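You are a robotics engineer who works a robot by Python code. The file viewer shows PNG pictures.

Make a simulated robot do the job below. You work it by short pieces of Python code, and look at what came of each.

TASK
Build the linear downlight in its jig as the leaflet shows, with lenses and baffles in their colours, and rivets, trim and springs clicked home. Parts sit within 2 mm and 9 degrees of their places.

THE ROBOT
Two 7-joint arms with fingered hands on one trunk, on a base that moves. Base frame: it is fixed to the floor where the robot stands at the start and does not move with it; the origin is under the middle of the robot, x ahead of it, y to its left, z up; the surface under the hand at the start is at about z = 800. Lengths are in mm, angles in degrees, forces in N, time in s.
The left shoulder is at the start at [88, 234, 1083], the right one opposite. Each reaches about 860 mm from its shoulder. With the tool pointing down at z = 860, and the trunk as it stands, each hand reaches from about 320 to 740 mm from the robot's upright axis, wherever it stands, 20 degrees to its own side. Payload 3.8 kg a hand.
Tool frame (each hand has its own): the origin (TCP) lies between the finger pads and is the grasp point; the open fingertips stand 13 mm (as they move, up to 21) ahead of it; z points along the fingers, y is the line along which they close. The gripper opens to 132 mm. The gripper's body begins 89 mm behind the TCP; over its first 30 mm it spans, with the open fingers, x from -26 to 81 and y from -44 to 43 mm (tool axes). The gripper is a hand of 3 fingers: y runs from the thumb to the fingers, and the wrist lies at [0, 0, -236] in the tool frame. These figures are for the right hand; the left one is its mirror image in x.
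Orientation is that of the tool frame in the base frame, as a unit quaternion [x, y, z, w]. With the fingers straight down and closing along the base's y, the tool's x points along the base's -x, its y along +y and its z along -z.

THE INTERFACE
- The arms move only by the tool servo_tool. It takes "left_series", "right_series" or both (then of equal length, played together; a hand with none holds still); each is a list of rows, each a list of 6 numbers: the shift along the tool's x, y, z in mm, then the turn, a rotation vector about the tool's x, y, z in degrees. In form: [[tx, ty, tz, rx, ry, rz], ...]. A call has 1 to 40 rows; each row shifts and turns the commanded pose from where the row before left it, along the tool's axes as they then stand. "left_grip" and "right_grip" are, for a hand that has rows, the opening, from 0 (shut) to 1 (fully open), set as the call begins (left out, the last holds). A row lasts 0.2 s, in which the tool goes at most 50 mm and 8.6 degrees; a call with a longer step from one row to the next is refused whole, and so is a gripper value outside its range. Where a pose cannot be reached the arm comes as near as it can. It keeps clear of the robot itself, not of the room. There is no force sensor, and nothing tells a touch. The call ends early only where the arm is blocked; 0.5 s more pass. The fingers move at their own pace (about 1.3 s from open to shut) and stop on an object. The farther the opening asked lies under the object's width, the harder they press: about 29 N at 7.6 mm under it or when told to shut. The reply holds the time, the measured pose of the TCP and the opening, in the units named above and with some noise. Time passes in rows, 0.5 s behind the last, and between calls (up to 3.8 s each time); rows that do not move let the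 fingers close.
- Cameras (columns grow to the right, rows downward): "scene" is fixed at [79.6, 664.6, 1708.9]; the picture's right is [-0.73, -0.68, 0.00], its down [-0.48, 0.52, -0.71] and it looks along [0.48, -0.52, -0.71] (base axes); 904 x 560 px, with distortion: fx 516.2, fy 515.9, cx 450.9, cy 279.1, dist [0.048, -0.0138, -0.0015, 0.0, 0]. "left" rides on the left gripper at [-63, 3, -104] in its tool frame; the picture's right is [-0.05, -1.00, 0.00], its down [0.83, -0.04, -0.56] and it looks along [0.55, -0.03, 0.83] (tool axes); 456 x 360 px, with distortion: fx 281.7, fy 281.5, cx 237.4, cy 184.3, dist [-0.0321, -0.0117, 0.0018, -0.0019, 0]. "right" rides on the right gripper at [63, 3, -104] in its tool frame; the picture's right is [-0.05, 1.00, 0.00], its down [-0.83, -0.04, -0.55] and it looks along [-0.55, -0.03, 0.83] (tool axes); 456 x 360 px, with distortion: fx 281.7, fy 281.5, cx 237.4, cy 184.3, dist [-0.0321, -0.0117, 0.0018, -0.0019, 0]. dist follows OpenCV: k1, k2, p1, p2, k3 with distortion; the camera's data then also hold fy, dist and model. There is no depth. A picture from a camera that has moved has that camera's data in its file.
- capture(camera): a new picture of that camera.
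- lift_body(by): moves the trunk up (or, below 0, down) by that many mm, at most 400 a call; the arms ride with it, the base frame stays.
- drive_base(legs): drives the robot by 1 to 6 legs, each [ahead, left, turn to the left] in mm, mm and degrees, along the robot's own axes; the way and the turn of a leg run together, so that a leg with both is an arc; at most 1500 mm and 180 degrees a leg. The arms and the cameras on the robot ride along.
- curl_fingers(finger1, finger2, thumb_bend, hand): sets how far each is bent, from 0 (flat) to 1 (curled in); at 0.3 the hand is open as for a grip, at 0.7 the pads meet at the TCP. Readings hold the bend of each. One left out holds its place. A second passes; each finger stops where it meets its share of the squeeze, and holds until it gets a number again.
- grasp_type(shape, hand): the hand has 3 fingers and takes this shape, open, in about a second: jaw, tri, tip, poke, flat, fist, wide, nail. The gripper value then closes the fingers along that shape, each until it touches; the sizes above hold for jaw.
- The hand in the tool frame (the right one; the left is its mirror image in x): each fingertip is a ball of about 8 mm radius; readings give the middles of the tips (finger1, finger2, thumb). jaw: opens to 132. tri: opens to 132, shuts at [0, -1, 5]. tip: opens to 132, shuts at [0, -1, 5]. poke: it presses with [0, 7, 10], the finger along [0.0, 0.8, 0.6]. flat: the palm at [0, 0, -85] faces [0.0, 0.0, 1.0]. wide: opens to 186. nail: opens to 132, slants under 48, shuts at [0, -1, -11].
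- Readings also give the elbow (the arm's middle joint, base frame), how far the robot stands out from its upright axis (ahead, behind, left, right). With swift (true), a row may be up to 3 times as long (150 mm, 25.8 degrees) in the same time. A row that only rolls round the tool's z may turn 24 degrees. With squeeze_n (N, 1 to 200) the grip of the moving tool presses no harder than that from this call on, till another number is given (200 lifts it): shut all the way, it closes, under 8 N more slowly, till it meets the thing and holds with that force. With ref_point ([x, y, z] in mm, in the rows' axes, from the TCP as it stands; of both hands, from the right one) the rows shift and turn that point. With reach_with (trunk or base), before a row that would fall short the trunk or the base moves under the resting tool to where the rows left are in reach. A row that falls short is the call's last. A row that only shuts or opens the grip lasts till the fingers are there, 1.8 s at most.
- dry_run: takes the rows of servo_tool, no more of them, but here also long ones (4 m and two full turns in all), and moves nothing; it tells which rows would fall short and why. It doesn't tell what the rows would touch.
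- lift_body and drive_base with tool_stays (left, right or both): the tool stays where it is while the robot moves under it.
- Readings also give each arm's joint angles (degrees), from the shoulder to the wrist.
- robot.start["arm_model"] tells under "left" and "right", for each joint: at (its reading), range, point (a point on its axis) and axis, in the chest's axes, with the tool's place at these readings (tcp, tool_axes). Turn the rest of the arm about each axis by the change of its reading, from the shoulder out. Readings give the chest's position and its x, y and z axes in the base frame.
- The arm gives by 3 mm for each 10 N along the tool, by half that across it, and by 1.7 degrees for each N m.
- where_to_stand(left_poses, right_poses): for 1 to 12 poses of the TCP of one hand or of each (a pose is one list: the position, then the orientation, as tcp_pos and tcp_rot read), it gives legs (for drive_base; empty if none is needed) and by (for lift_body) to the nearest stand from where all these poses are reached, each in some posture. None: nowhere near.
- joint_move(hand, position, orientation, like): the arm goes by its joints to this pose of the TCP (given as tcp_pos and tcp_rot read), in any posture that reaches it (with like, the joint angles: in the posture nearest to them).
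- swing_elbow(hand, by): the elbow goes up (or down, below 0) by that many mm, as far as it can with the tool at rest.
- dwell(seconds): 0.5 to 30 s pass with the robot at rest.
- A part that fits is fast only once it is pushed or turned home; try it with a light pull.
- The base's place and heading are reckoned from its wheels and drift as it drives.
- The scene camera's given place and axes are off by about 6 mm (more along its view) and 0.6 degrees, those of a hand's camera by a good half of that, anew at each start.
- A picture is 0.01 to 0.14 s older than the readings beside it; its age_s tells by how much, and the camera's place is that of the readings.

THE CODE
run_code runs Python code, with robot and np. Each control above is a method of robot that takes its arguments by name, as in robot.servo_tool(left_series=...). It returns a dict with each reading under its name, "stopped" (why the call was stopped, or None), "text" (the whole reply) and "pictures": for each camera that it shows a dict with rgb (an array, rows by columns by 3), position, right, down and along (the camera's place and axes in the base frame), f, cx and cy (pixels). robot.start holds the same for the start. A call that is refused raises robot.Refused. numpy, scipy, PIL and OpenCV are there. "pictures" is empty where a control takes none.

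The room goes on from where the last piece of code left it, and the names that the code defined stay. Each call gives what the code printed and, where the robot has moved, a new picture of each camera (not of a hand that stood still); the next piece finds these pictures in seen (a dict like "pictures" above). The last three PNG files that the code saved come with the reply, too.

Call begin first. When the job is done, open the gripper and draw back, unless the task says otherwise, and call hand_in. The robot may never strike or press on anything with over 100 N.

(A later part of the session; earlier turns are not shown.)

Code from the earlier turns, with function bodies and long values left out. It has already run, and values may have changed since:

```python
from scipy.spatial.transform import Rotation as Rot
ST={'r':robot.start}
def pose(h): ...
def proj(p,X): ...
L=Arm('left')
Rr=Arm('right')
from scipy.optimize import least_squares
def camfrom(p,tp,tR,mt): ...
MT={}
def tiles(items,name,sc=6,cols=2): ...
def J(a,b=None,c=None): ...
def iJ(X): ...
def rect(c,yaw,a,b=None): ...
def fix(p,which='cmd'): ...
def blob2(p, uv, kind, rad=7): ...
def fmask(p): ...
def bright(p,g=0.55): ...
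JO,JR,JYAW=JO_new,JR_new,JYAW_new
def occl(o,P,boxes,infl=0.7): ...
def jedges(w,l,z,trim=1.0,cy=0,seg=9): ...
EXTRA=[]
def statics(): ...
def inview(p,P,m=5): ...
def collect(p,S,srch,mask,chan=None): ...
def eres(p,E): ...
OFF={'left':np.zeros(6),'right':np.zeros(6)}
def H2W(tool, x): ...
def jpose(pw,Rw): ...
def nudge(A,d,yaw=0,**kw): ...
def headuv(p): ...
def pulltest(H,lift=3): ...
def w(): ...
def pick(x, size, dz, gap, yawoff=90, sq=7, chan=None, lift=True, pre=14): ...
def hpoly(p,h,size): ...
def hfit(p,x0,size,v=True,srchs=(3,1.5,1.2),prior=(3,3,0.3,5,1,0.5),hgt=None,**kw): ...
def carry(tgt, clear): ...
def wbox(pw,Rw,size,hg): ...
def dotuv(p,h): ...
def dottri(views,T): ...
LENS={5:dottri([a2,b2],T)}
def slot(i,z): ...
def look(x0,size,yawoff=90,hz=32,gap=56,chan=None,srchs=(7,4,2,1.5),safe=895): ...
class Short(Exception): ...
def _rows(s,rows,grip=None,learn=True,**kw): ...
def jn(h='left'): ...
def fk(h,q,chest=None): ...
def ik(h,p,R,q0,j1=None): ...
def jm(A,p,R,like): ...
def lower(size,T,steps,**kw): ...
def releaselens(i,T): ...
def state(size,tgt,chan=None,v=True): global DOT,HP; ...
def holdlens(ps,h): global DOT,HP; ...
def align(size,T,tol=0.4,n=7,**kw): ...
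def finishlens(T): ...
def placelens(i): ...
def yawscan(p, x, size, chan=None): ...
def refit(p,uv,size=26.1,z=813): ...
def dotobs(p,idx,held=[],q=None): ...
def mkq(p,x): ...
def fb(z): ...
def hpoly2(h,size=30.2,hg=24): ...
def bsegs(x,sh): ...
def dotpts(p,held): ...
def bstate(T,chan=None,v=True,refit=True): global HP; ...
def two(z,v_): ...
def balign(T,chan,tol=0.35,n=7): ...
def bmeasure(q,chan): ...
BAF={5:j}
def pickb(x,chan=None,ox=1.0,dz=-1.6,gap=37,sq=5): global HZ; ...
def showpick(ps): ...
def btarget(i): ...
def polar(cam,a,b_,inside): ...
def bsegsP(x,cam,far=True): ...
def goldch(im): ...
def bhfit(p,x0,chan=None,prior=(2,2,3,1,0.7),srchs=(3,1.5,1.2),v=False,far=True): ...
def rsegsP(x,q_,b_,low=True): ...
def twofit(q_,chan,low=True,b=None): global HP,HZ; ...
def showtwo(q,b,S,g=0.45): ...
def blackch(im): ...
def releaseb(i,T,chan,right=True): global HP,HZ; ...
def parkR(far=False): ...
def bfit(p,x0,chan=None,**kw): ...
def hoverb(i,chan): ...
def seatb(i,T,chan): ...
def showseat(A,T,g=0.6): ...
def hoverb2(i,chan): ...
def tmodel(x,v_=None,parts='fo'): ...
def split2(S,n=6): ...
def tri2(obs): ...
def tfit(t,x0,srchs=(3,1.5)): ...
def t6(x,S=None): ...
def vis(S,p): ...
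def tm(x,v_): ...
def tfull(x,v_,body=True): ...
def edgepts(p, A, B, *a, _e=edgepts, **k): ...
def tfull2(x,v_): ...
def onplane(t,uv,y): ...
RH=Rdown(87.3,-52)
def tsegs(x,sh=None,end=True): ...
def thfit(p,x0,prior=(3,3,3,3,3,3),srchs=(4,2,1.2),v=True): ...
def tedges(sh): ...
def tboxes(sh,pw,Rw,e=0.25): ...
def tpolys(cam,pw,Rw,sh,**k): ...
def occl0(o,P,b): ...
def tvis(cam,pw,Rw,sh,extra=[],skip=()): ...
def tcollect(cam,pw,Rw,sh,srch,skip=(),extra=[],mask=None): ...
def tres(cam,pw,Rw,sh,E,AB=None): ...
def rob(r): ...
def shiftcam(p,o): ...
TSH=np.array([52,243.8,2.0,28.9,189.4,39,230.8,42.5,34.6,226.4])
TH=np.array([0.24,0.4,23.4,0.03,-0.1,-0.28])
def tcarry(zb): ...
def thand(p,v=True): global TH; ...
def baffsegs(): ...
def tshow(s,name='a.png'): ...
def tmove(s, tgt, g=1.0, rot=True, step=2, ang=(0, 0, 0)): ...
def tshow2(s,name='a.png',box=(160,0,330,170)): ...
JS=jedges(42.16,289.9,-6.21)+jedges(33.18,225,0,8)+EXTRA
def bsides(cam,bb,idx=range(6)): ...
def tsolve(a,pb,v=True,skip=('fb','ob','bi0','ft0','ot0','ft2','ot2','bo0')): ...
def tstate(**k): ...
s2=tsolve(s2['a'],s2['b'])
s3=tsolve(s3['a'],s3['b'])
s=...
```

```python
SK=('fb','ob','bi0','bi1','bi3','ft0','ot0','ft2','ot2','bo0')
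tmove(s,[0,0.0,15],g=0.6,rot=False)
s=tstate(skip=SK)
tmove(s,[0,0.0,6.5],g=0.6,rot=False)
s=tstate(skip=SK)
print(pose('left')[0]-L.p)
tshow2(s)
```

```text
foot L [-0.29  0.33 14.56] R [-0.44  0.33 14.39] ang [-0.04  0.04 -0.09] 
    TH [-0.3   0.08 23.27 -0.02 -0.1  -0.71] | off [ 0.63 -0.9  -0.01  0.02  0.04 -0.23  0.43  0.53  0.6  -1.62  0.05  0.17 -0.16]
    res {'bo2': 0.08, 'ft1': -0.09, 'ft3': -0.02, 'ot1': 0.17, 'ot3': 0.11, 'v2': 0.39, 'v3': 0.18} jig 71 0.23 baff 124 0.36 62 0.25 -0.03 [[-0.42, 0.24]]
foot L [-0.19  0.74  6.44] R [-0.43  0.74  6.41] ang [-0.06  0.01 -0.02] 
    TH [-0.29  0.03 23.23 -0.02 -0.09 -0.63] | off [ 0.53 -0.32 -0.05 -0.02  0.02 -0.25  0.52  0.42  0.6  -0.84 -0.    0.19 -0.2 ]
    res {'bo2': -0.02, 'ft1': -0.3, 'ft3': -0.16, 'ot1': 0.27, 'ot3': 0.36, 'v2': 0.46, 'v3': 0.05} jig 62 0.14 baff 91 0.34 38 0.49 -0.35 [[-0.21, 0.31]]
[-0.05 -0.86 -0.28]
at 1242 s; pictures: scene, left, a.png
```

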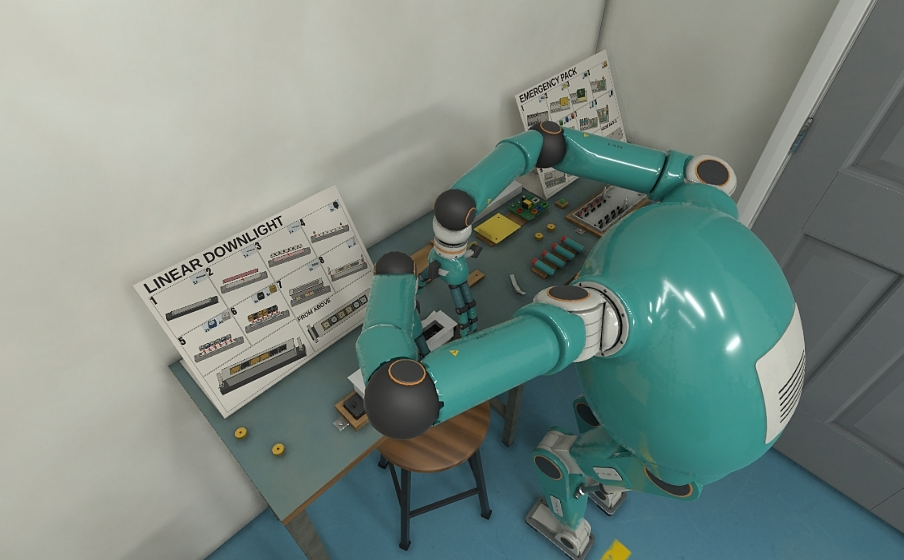

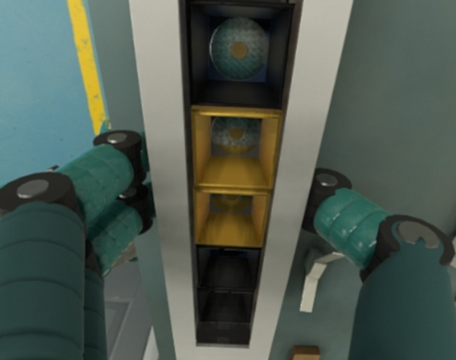

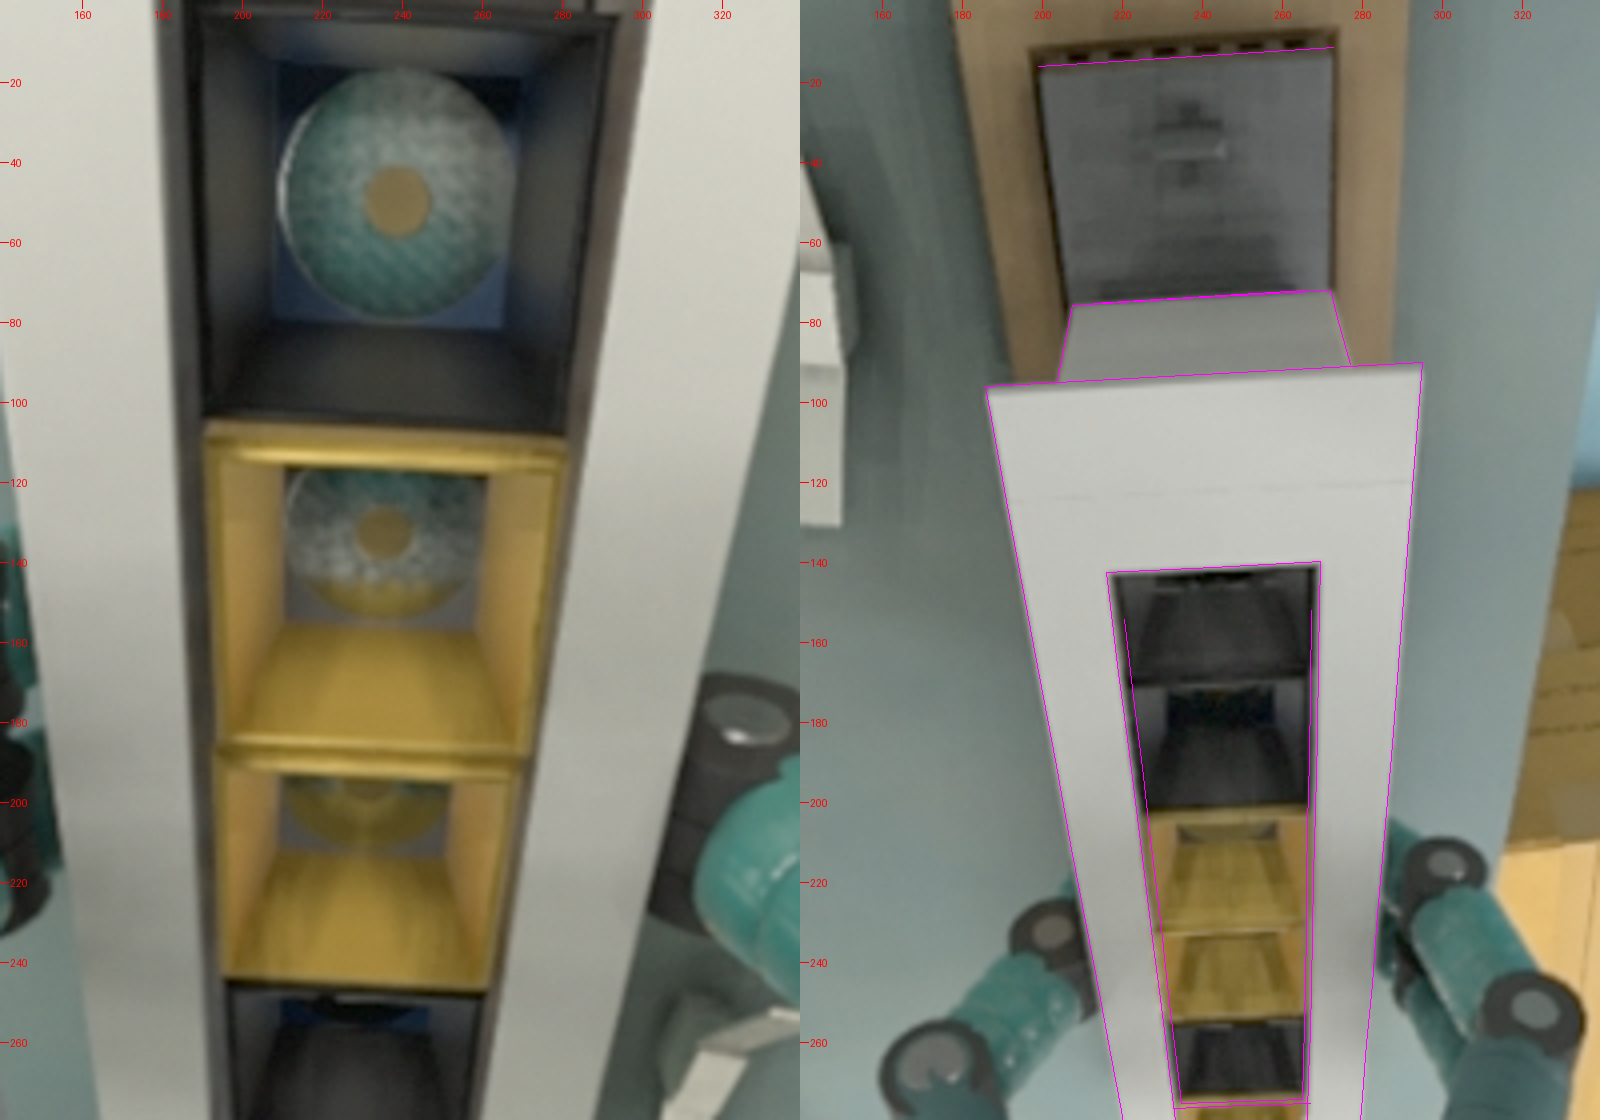

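```python
XB=np.array([0.4,-0.33,-0.35,-0.11,0.26,-0.2])
def tfix(dy=-0.7,v=True):
    a=fix(L.snap());pb=fix(Rr.snap(0));thand(a);b=mkq(pb,XB)
    def tool(x):return (a['cmd'][0]+x[:3],Rot.from_rotvec(np.radians(x[3:6]))*a['cmd'][1])
    PW=lambda x:H2W(tool(x),TH+[0,dy,0,0,0,0]);CA=lambda x:camfrom(a,*tool(x),MT['left'])
    A_,B_,tg=tedges(TSH);AB=(A_,B_);mb=fmask(pb);wt=np.array([1.5 if t_=='bo2' else 0.8 if t_[0]=='v' else 0.4 for t_ in tg])
    x0=np.array([0.8,-0.3,0.2,0,0,-0.2]);x0[:3]+=(pose('left')[0]-L.p)*[0,0,1];x=x0.copy()
    for sr in (4,2.5,1.5):
        pw,Rw=PW(x);ca=CA(x);E=tcollect(b,pw,Rw,TSH,sr,skip=SK,extra=statics(),mask=mb)
        X=J(LENS[1]);u=blob2(a,proj(ca,X),'yellow',11)
        def f(x):
            pw,Rw=PW(x);f.r=tres(b,pw,Rw,TSH,E,AB);f.d=proj(CA(x),X)-u
            return np.concatenate([rob(f.r)*wt[E[0]],(x-x0)/[1,1,1,.2,.2,.2],f.d/0.4])
        x=least_squares(f,x).x;f(x)
    pw,Rw=PW(x);ends=np.array([iJ(pw+Rw.apply([0,s_*113,-TSH[7]]))-[0,s_*113,0] for s_ in (1,-1)]);j=jpose(pw,Rw)
    if v:
        print('foot L',ends[0],'R',ends[1],'ang',j[3:],'\n    TH',TH,'| off',x,'meas-cmd',pose('left')[0]-L.p)
        tgs=np.array(tg)[E[0]];md=lambda r:round(float(np.median(r)),2)
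        print('    res',{str(t_):md(f.r[tgs==t_]) for t_ in sorted(set(tgs))},f.d)
    return dict(a=CA(x),b=b,pw=pw,Rw=Rw,ends=ends,ang=j[3:],c=ends.mean(0))
s=tfix();tshow2(s)
```

```text
foot L [-0.2  -0.44  7.34] R [-0.55 -0.44  7.35] ang [-0.09 -0.    0.02] 
    TH [-0.29  0.05 23.24 -0.02 -0.09 -0.63] | off [ 0.48 -0.29  0.87 -0.03  0.06 -0.28] meas-cmd [-0.05 -0.86 -0.18]
    res {'bo2': -0.0, 'ft1': -0.03, 'ft3': -0.09, 'ot1': 0.41, 'ot3': 0.4, 'v2': 0.26, 'v3': 0.01} [-0.02  0.08]
at 1243 s; pictures: scene, a.png
```

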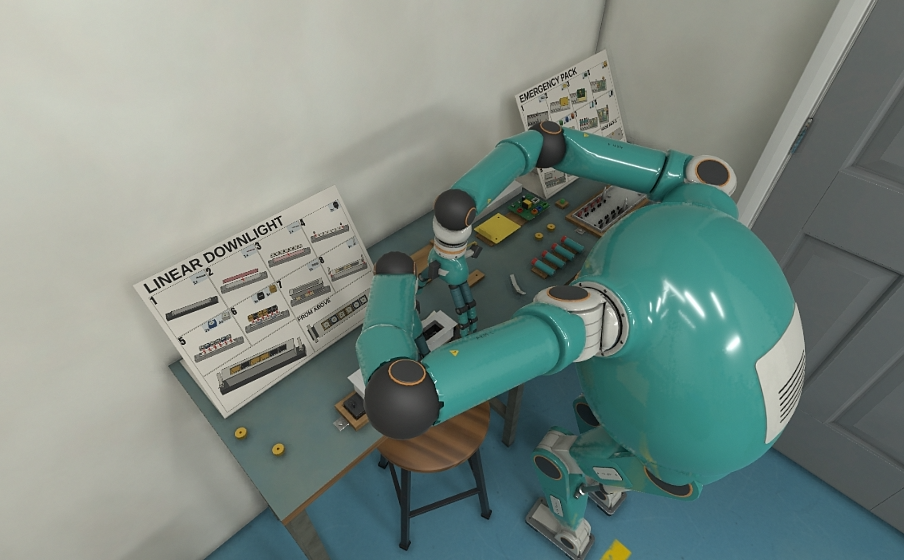

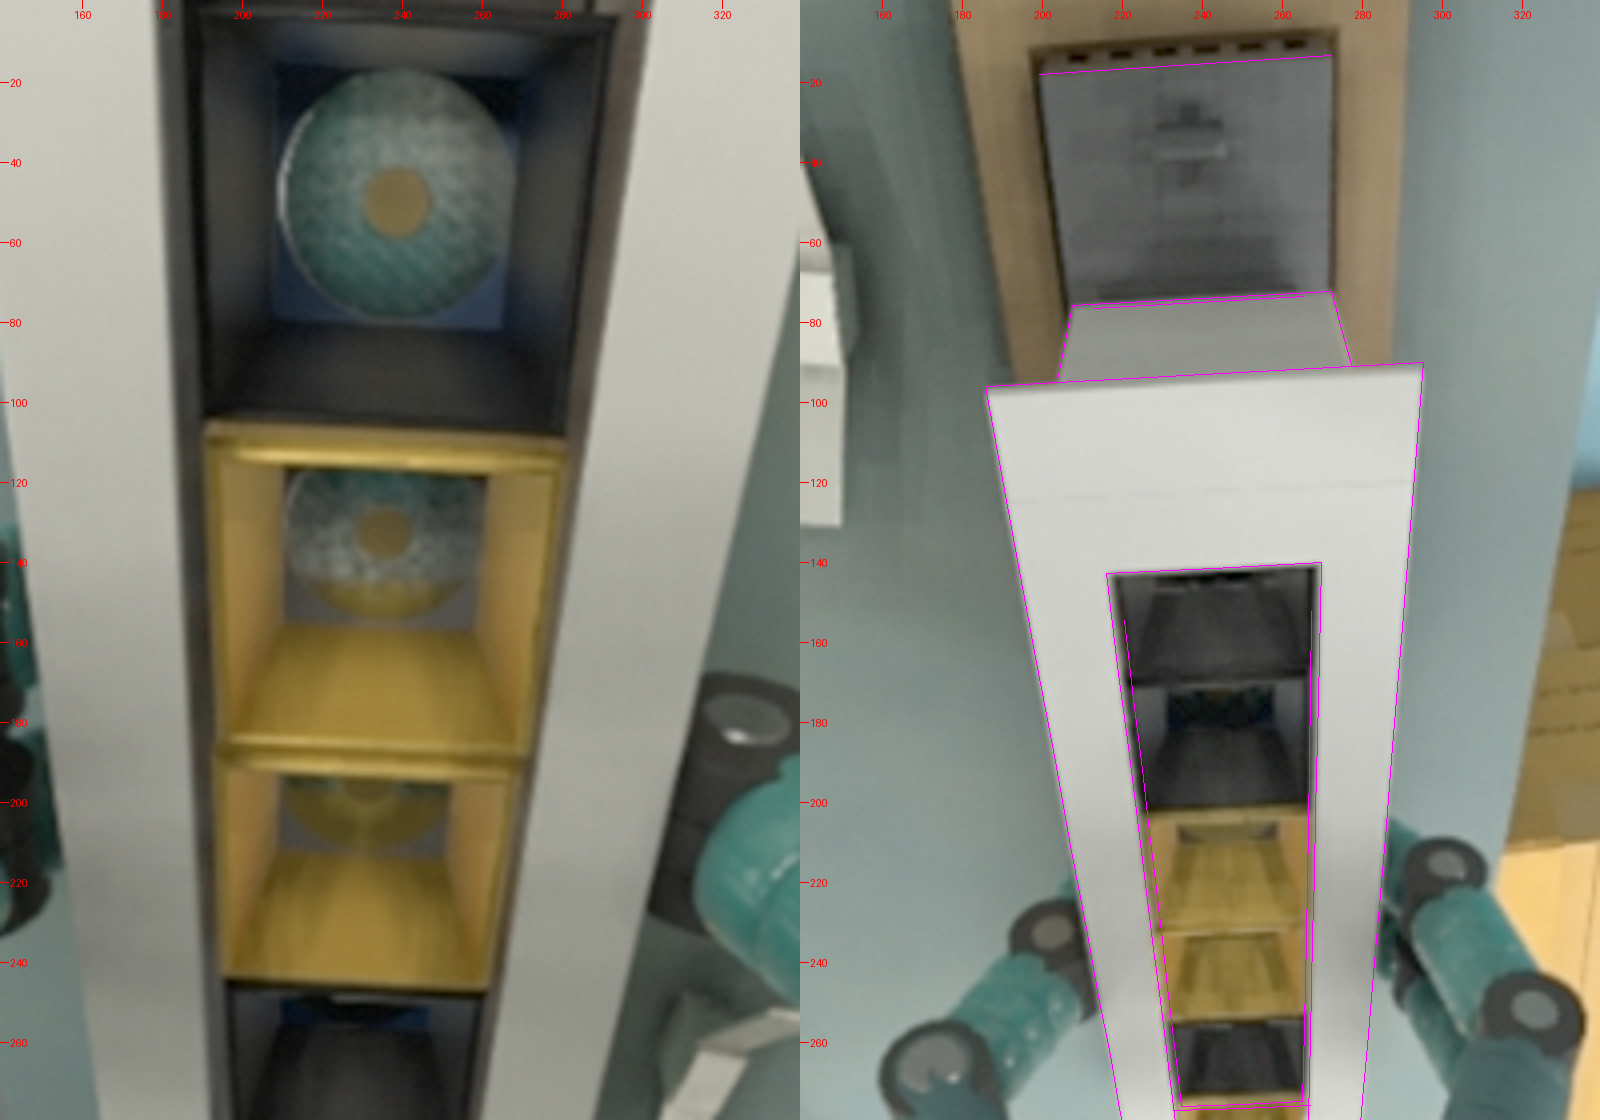

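```python
tmove(s,[0,0.2,4.8],g=0.9,rot=False,step=1)
s=tfix()
tmove(s,[0,0.2,2.0],g=0.5,rot=False,step=1)
s=tfix()
tshow2(s)
```

```text
foot L [ 0.11 -0.28  5.28] R [-0.29 -0.28  5.26] ang [-0.1   0.01 -0.07] 
    TH [-0.3  -0.03 23.22 -0.02 -0.08 -0.74] | off [ 0.35 -0.62  1.35 -0.04  0.09 -0.29] meas-cmd [ 0.08 -0.02 -0.13]
    res {'bo2': -0.01, 'ft1': 0.03, 'ft3': -0.06, 'ot1': 0.43, 'ot3': 0.41, 'v2': 0.19, 'v3': 0.09} [-0.03  0.21]
foot L [ 0.33 -0.    2.15] R [-0.08 -0.    1.97] ang [-0.1   0.05 -0.18] 
    TH [-0.3   0.01 23.22 -0.02 -0.09 -0.83] | off [ 0.45 -0.65  1.41  0.01  0.07 -0.29] meas-cmd [ 0.42 -0.46  1.73]
    res {'bo2': -0.01, 'ft1': 0.02, 'ft3': -0.03, 'ot1': 0.48, 'ot3': 0.44, 'v2': 0.32, 'v3': 0.1} [0.01 0.04]
at 1246 s; pictures: scene, left, a.png
```

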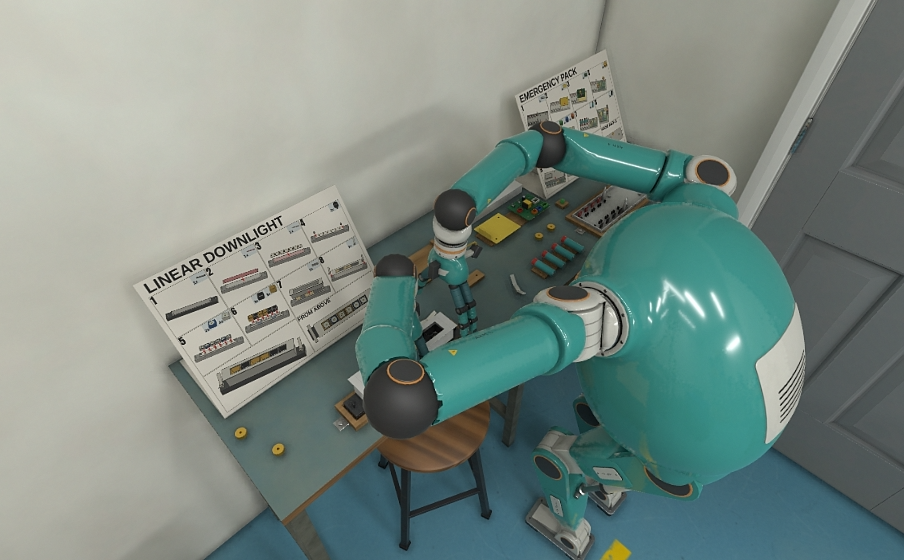

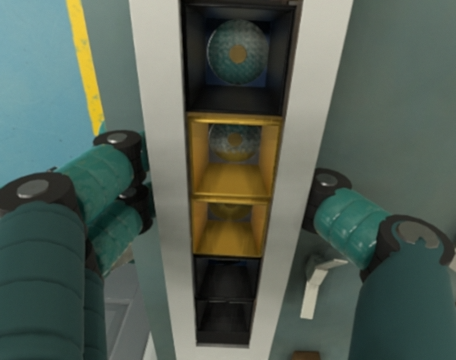

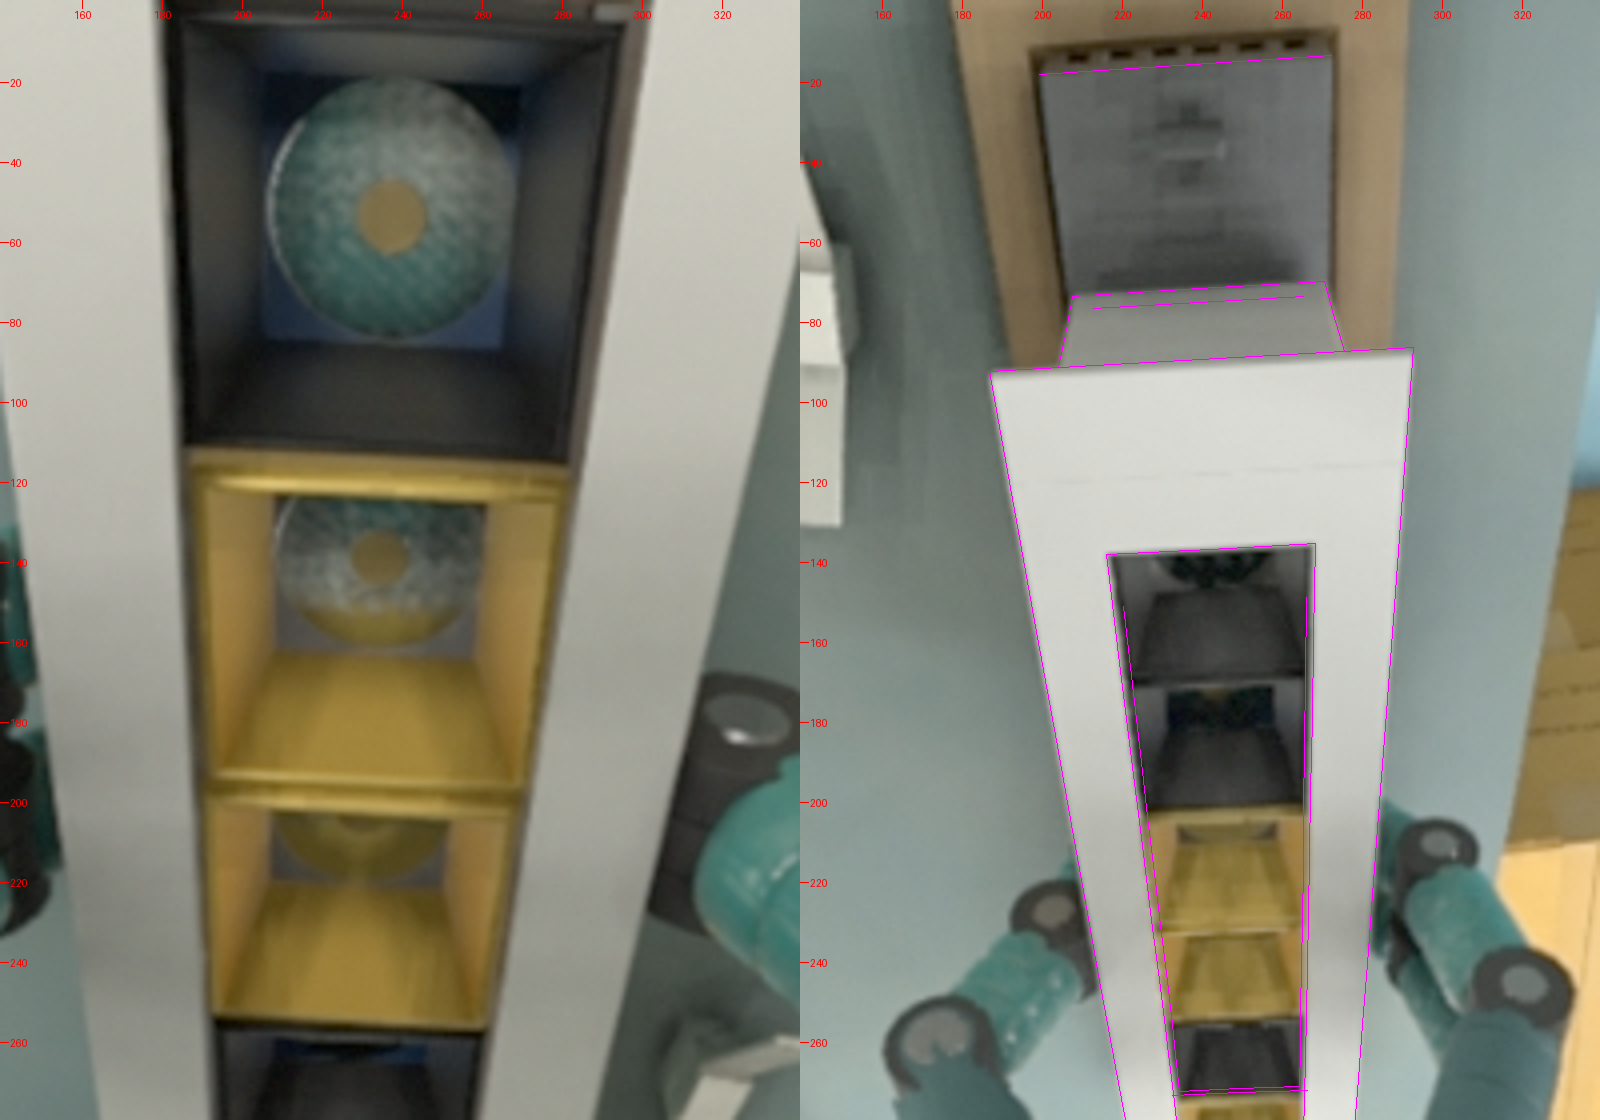

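```python
for k in range(3):
    nudge(L,[0,0,-2],step=1)
    s=tfix()
    m=np.mean([pose('left')[0]-L.p],0)
    if m[2]>2.8:break
tshow2(s)
```

```text
foot L [ 0.5  -0.01  0.38] R [-0.2  -0.01  0.92] ang [-0.18 -0.14 -0.33] 
    TH [-0.18 -0.08 23.26 -0.06 -0.27 -0.99] | off [ 0.24 -0.42  1.96  0.01  0.07 -0.32] meas-cmd [0.22 0.24 1.93]
    res {'bo2': 0.02, 'ft1': 0.1, 'ft3': 0.0, 'ot1': 0.54, 'ot3': 0.42, 'v2': 0.41, 'v3': 0.19} [0.01 0.14]
foot L [ 0.71  0.05 -2.85] R [ 0.46  0.05 -1.29] ang [-0.06 -0.4  -0.89] 
    TH [-0.25  0.11 23.28  0.03 -0.49 -1.55] | off [ 0.34 -0.38  1.21 -0.02  0.08 -0.29] meas-cmd [-0.98 -0.36 -0.37]
    res {'bo2': 0.01, 'ft1': 0.04, 'ft3': -0.07, 'ot1': 0.4, 'ot3': 0.34, 'v2': 0.74, 'v3': 0.55} [-0.01  0.24]
foot L [ 0.78  0.02 -4.3 ] R [ 0.63  0.03 -2.8 ] ang [-0.03 -0.38 -1.02] 
    TH [-0.26  0.12 23.27  0.06 -0.49 -1.68] | off [ 0.37 -0.42  1.74 -0.01  0.08 -0.3 ] meas-cmd [ 1.52 -0.06  0.33]
    res {'bo2': 0.01, 'ft1': 0.03, 'ft3': -0.05, 'ot1': 0.45, 'ot3': 0.35, 'v2': 0.71, 'v3': 0.66} [-0.01  0.22]
at 1249 s; pictures: scene, left, a.png
```

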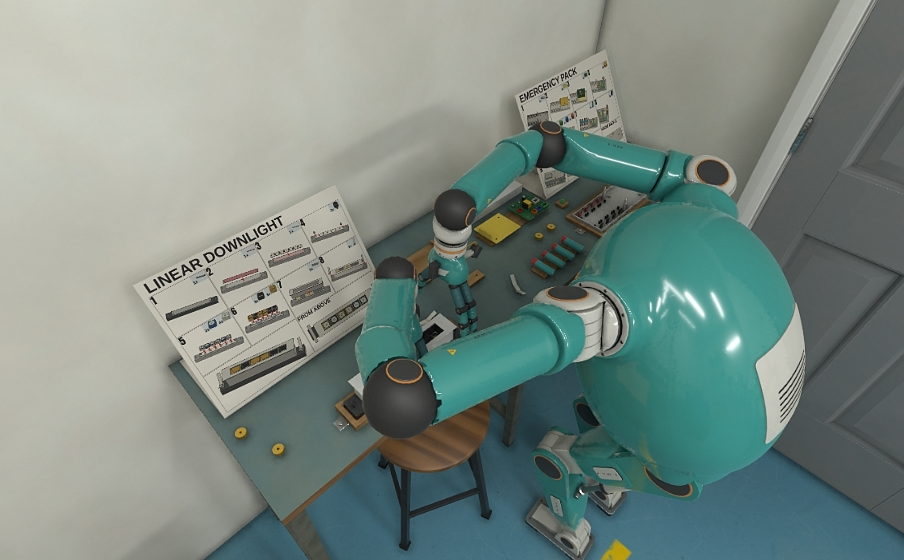

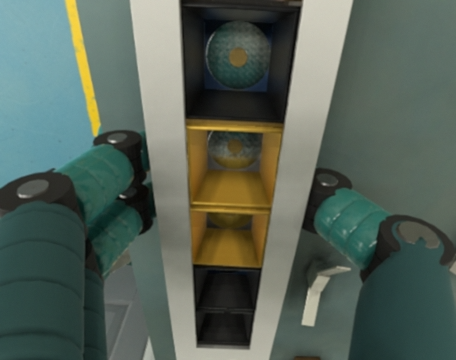

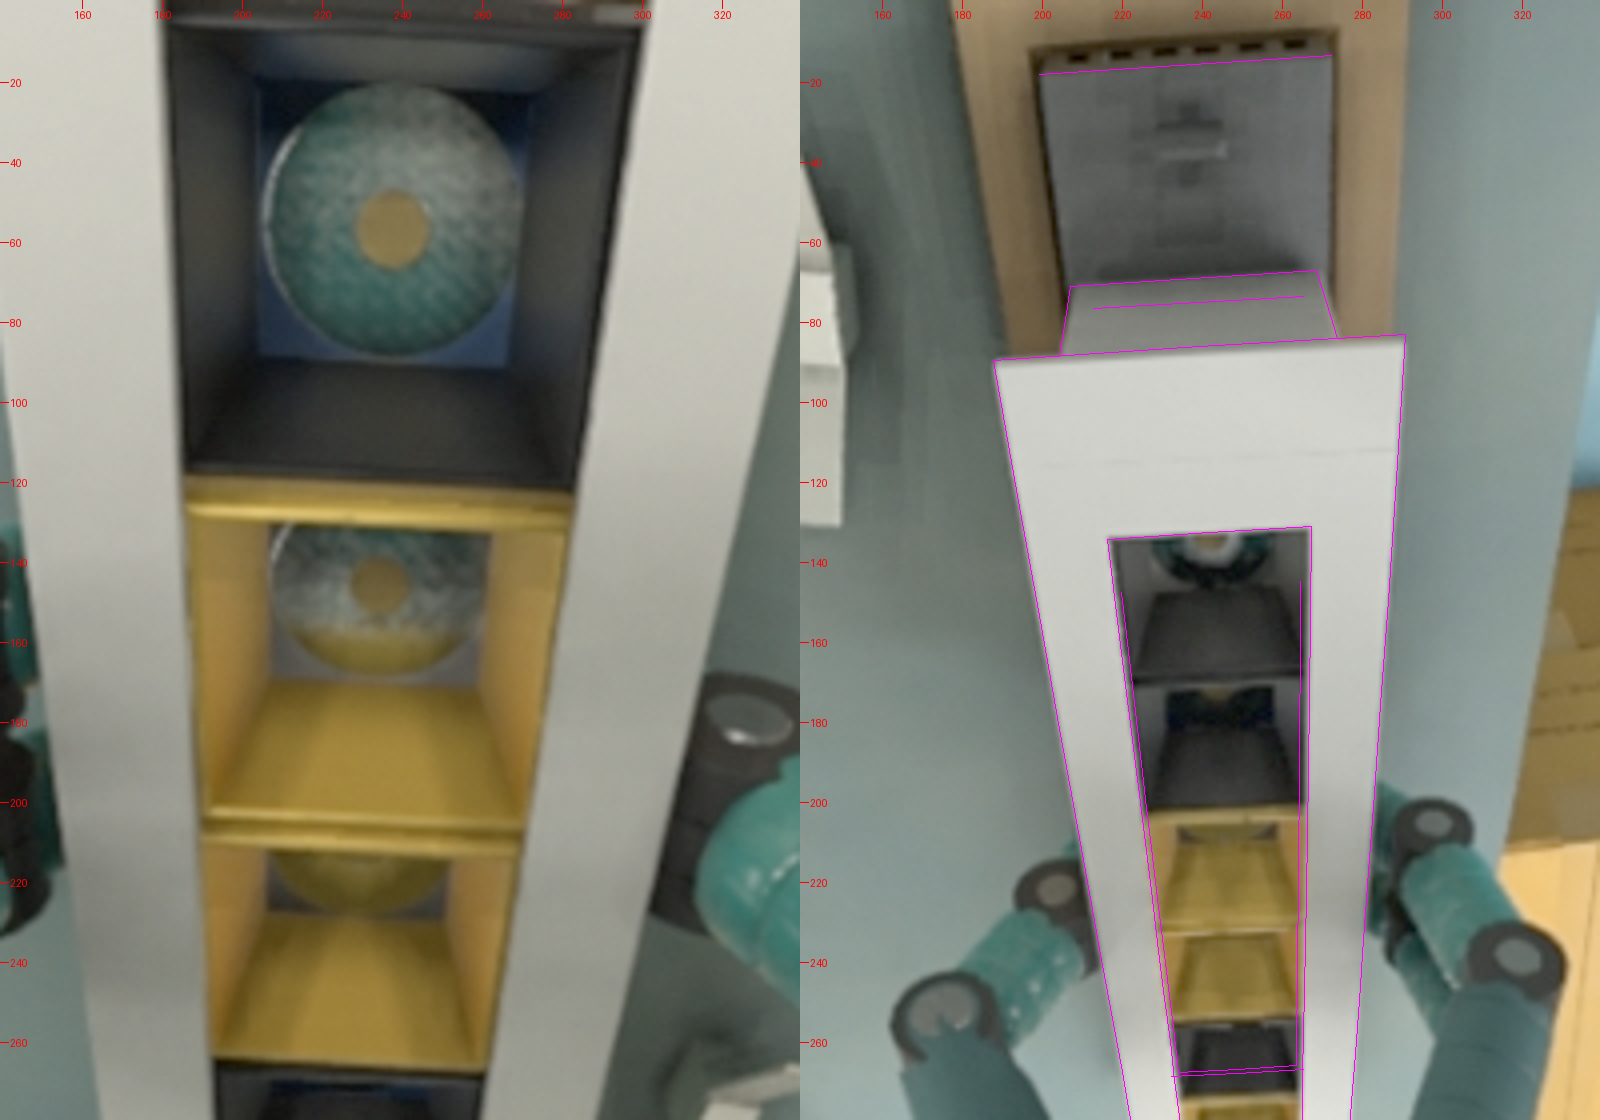

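```python
for k in range(3):
    nudge(L,[0,0,-1.6],step=0.8)
    s=tfix()
    print('cmd',iJ(L.p),'tips',ST['r']['left_fingertips'])
tshow2(s)
```

```text
foot L [ 1.07  0.22 -5.1 ] R [ 1.05  0.22 -4.66] ang [-0.   -0.11 -1.48] 
    TH [-0.43  0.24 23.5   0.05 -0.23 -2.12] | off [ 0.56 -0.55  1.77 -0.    0.06 -0.26] meas-cmd [-0.28 -0.66  1.23]
    res {'bo2': -0.03, 'ft1': -0.02, 'ft3': -0.05, 'ot1': 0.43, 'ot3': 0.35, 'v2': 0.18, 'v3': 0.86} [-0.08  0.09]
cmd [-0.45  1.33 12.33] tips [[-11.4, 24.5, 5.0], [12.5, 24.9, 5.1], [-0.6, -26.0, 4.2]]
foot L [ 1.14  0.23 -5.01] R [ 1.17  0.23 -4.6 ] ang [ 0.01 -0.1  -1.57] 
    TH [-0.41  0.25 23.67  0.05 -0.24 -2.24] | off [ 0.55 -0.54  3.28  0.01  0.09 -0.24] meas-cmd [-0.28 -0.66  2.73]
    res {'bo2': 0.0, 'ft1': 0.05, 'ft3': -0.07, 'ot1': 0.49, 'ot3': 0.33, 'v2': 0.32, 'v3': 0.86} [-0.15  0.11]
cmd [-0.45  1.33 10.73] tips [[-11.4, 24.5, 5.0], [12.5, 24.9, 5.1], [-0.6, -26.0, 4.2]]
foot L [ 1.02 -0.19 -4.14] R [ 1.13 -0.19 -4.1 ] ang [ 0.03 -0.01 -1.43] 
    TH [-0.35 -0.02 23.92  0.08 -0.16 -2.12] | off [ 0.48 -0.76  5.32  0.03  0.1  -0.26] meas-cmd [-0.38 -1.06  4.23]
    res {'bo2': 0.04, 'ft1': 0.24, 'ft3': 0.03, 'ot1': 0.61, 'ot3': 0.35, 'v2': 0.18, 'v3': 0.75} [-0.17  0.3 ]
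cmd [-0.45  1.33  9.13] tips [[-11.4, 24.5, 5.0], [12.5, 24.9, 5.1], [-0.6, -26.0, 4.2]]
at 1253 s; pictures: scene, a.png
```

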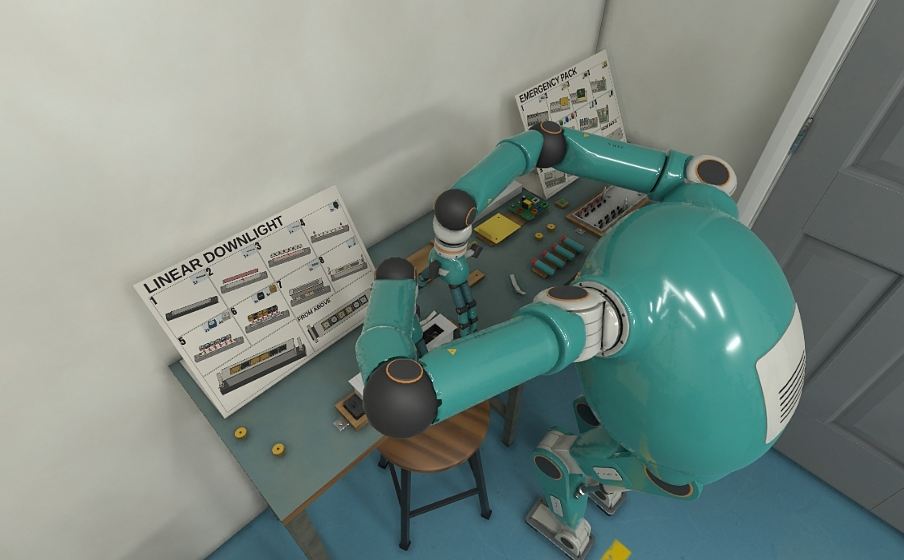

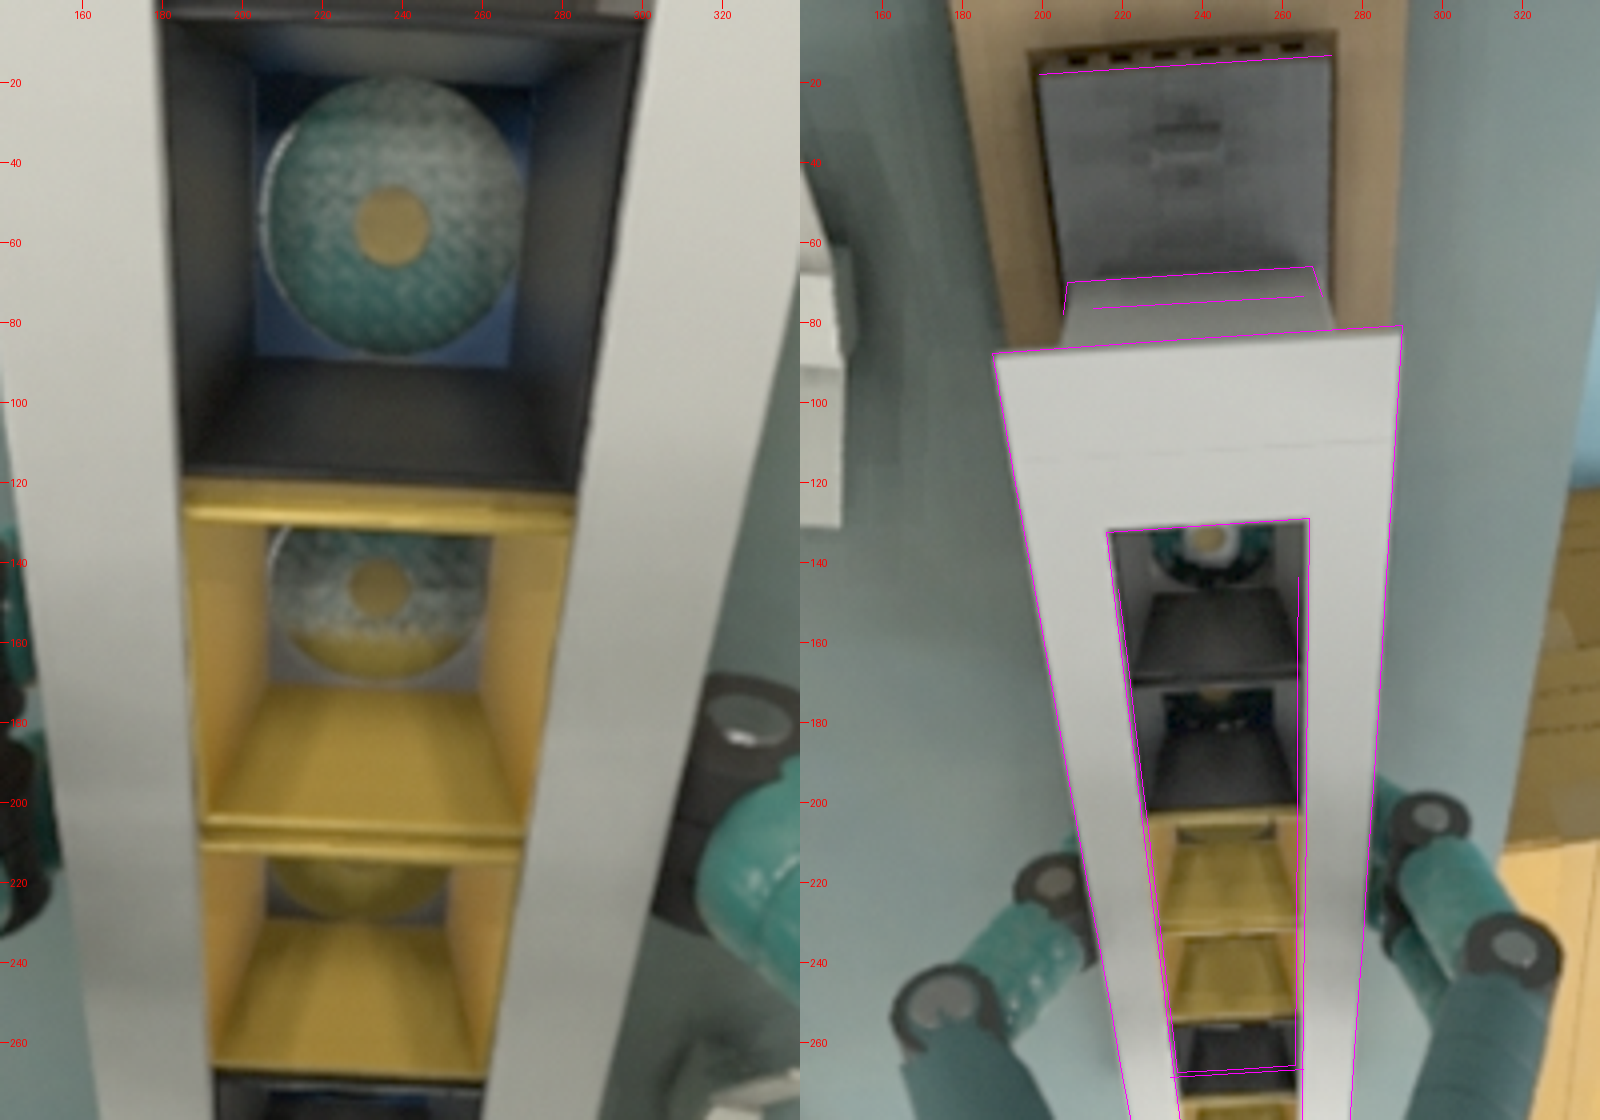

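```python
nudge(L,[0,0,3.0],step=1)
L.grip(45,3);L.grip(72,4)
print(ST['r']['left_fingertips'])
nudge(L,[0,0,60],step=6)
a=fix(L.snap());pb=fix(Rr.snap(0))
tiles([(bright(a,0.7),(100,0,380,360)),(bright(pb,0.7),(100,0,380,360))],'a.png',3,2)
```

```text
gap 44.8 [[-12.4, 30.1, 4.4], [11.6, 29.9, 5.4], [0.7, -30.9, 4.0]]
gap 71.5 [[-12.2, 43.7, 5.7], [12.3, 44.7, 4.2], [0.6, -45.1, 3.8]]
[[-12.2, 43.7, 5.7], [12.3, 44.7, 4.2], [0.6, -45.1, 3.8]]
at 1260 s; pictures: scene, left, a.png
```

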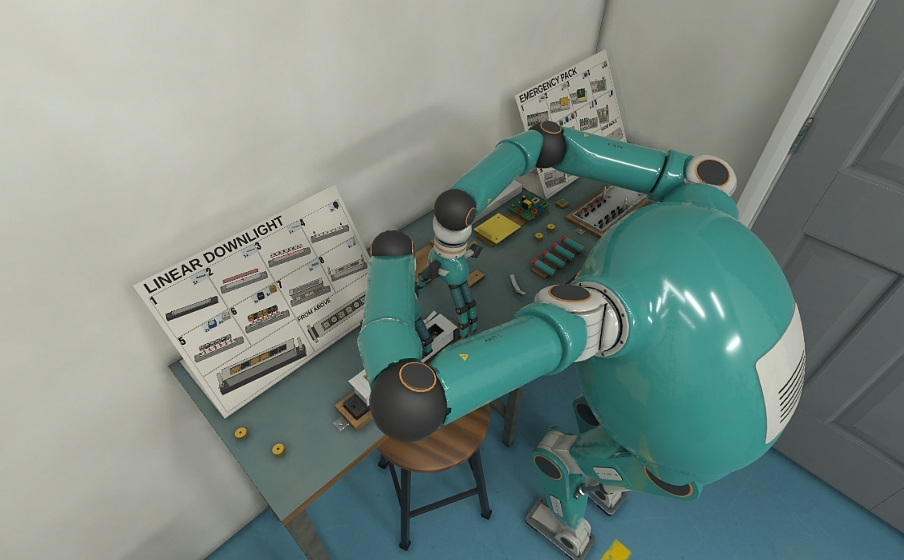

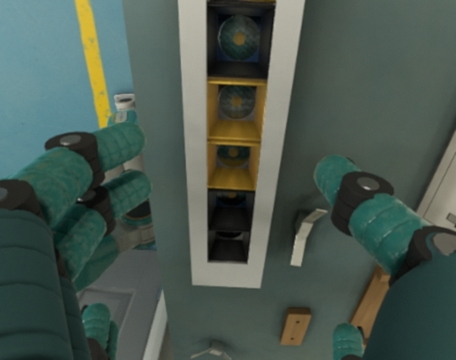

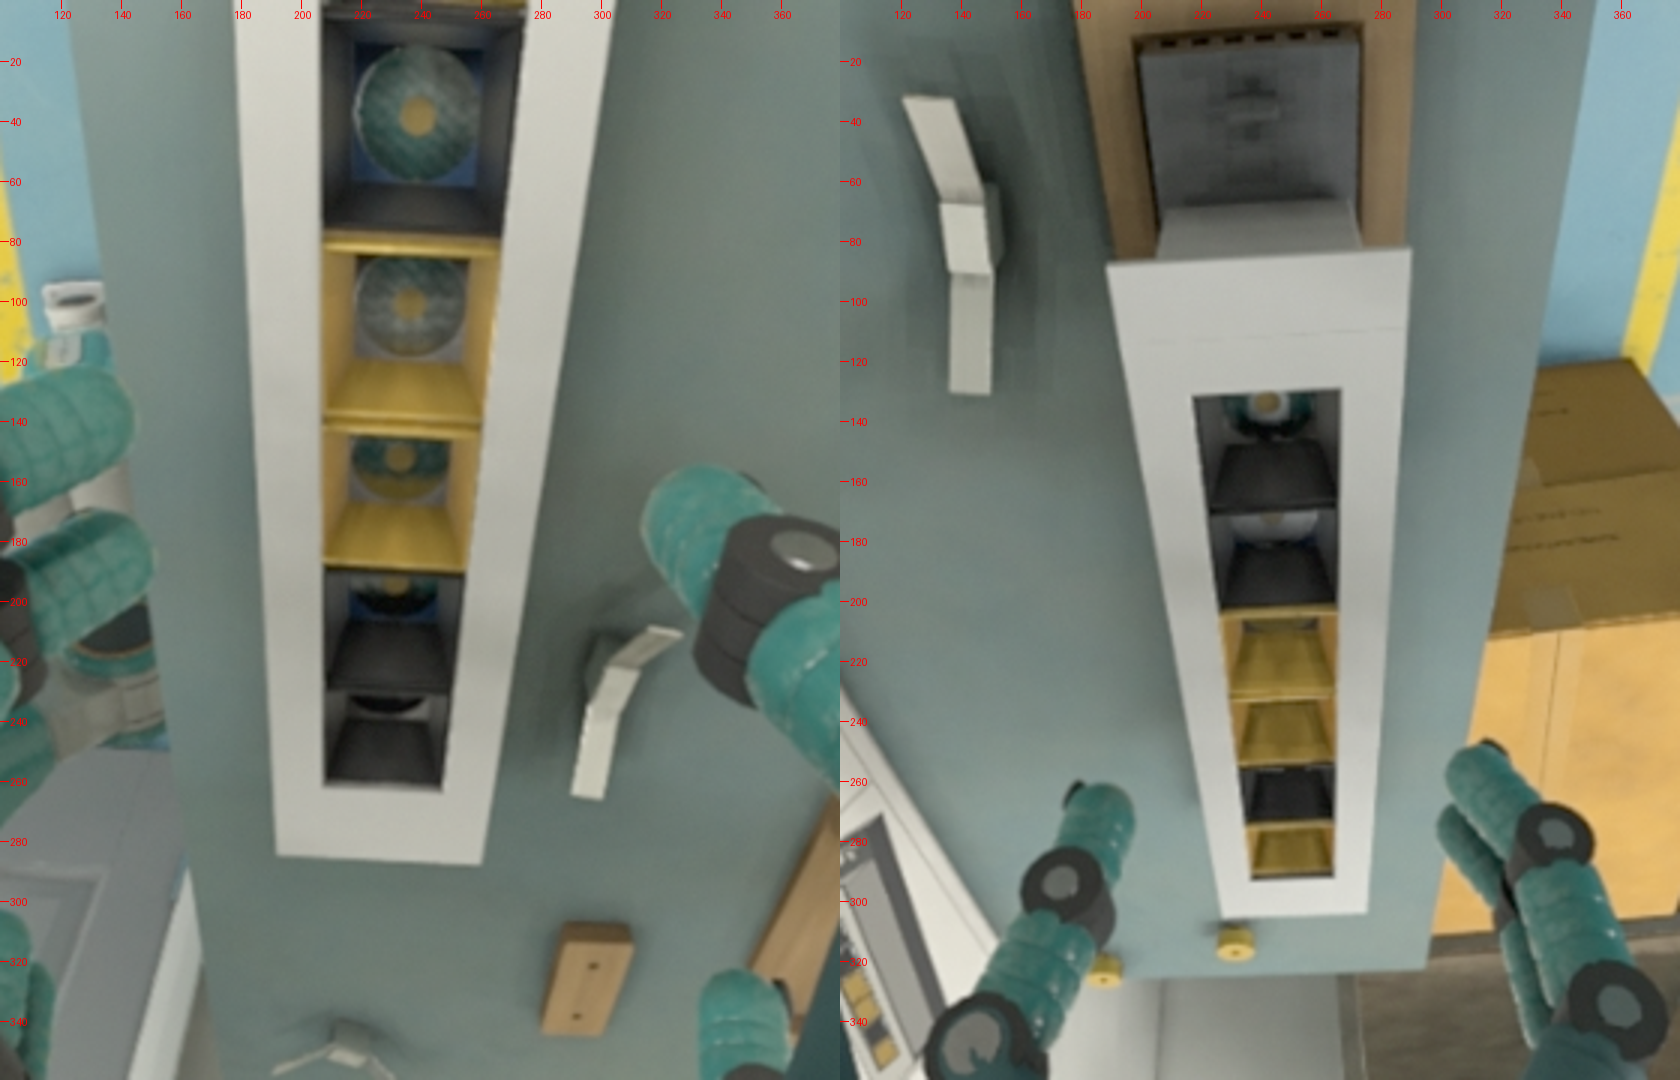

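```python
print(Rr.dry(J(0,-95,32),RH))
Rr.go(J(0,-110,75),RH,step=8,astep=4)
Rr.go(J(0,-95,30),RH,step=6)
pb0=fix(Rr.snap())
print(iJ(pb0['position']),ST['r']['right_fingertips'])
tiles([(bright(pb0,0.6),(120,100,360,340))],'a.png',5,1)
```

```text
every row is in reach
r cmd [563.06 158.41 906.63] meas-cmd [ 0.54  0.29 -0.23] rot [-0.25 -0.17 -0.1 ] gap 131.3 t 1262.3
r cmd [563.77 173.38 861.63] meas-cmd [-0.07 -1.28  0.17] rot [-0.24 -0.16 -0.09] gap 131.3 t 1264.3
[  -1.99 -210.77   43.38] [[11.8, 73.9, 5.3], [-12.5, 73.7, 5.7], [-0.1, -76.1, 4.2]]
at 1265 s; pictures: scene, right, a.png
```

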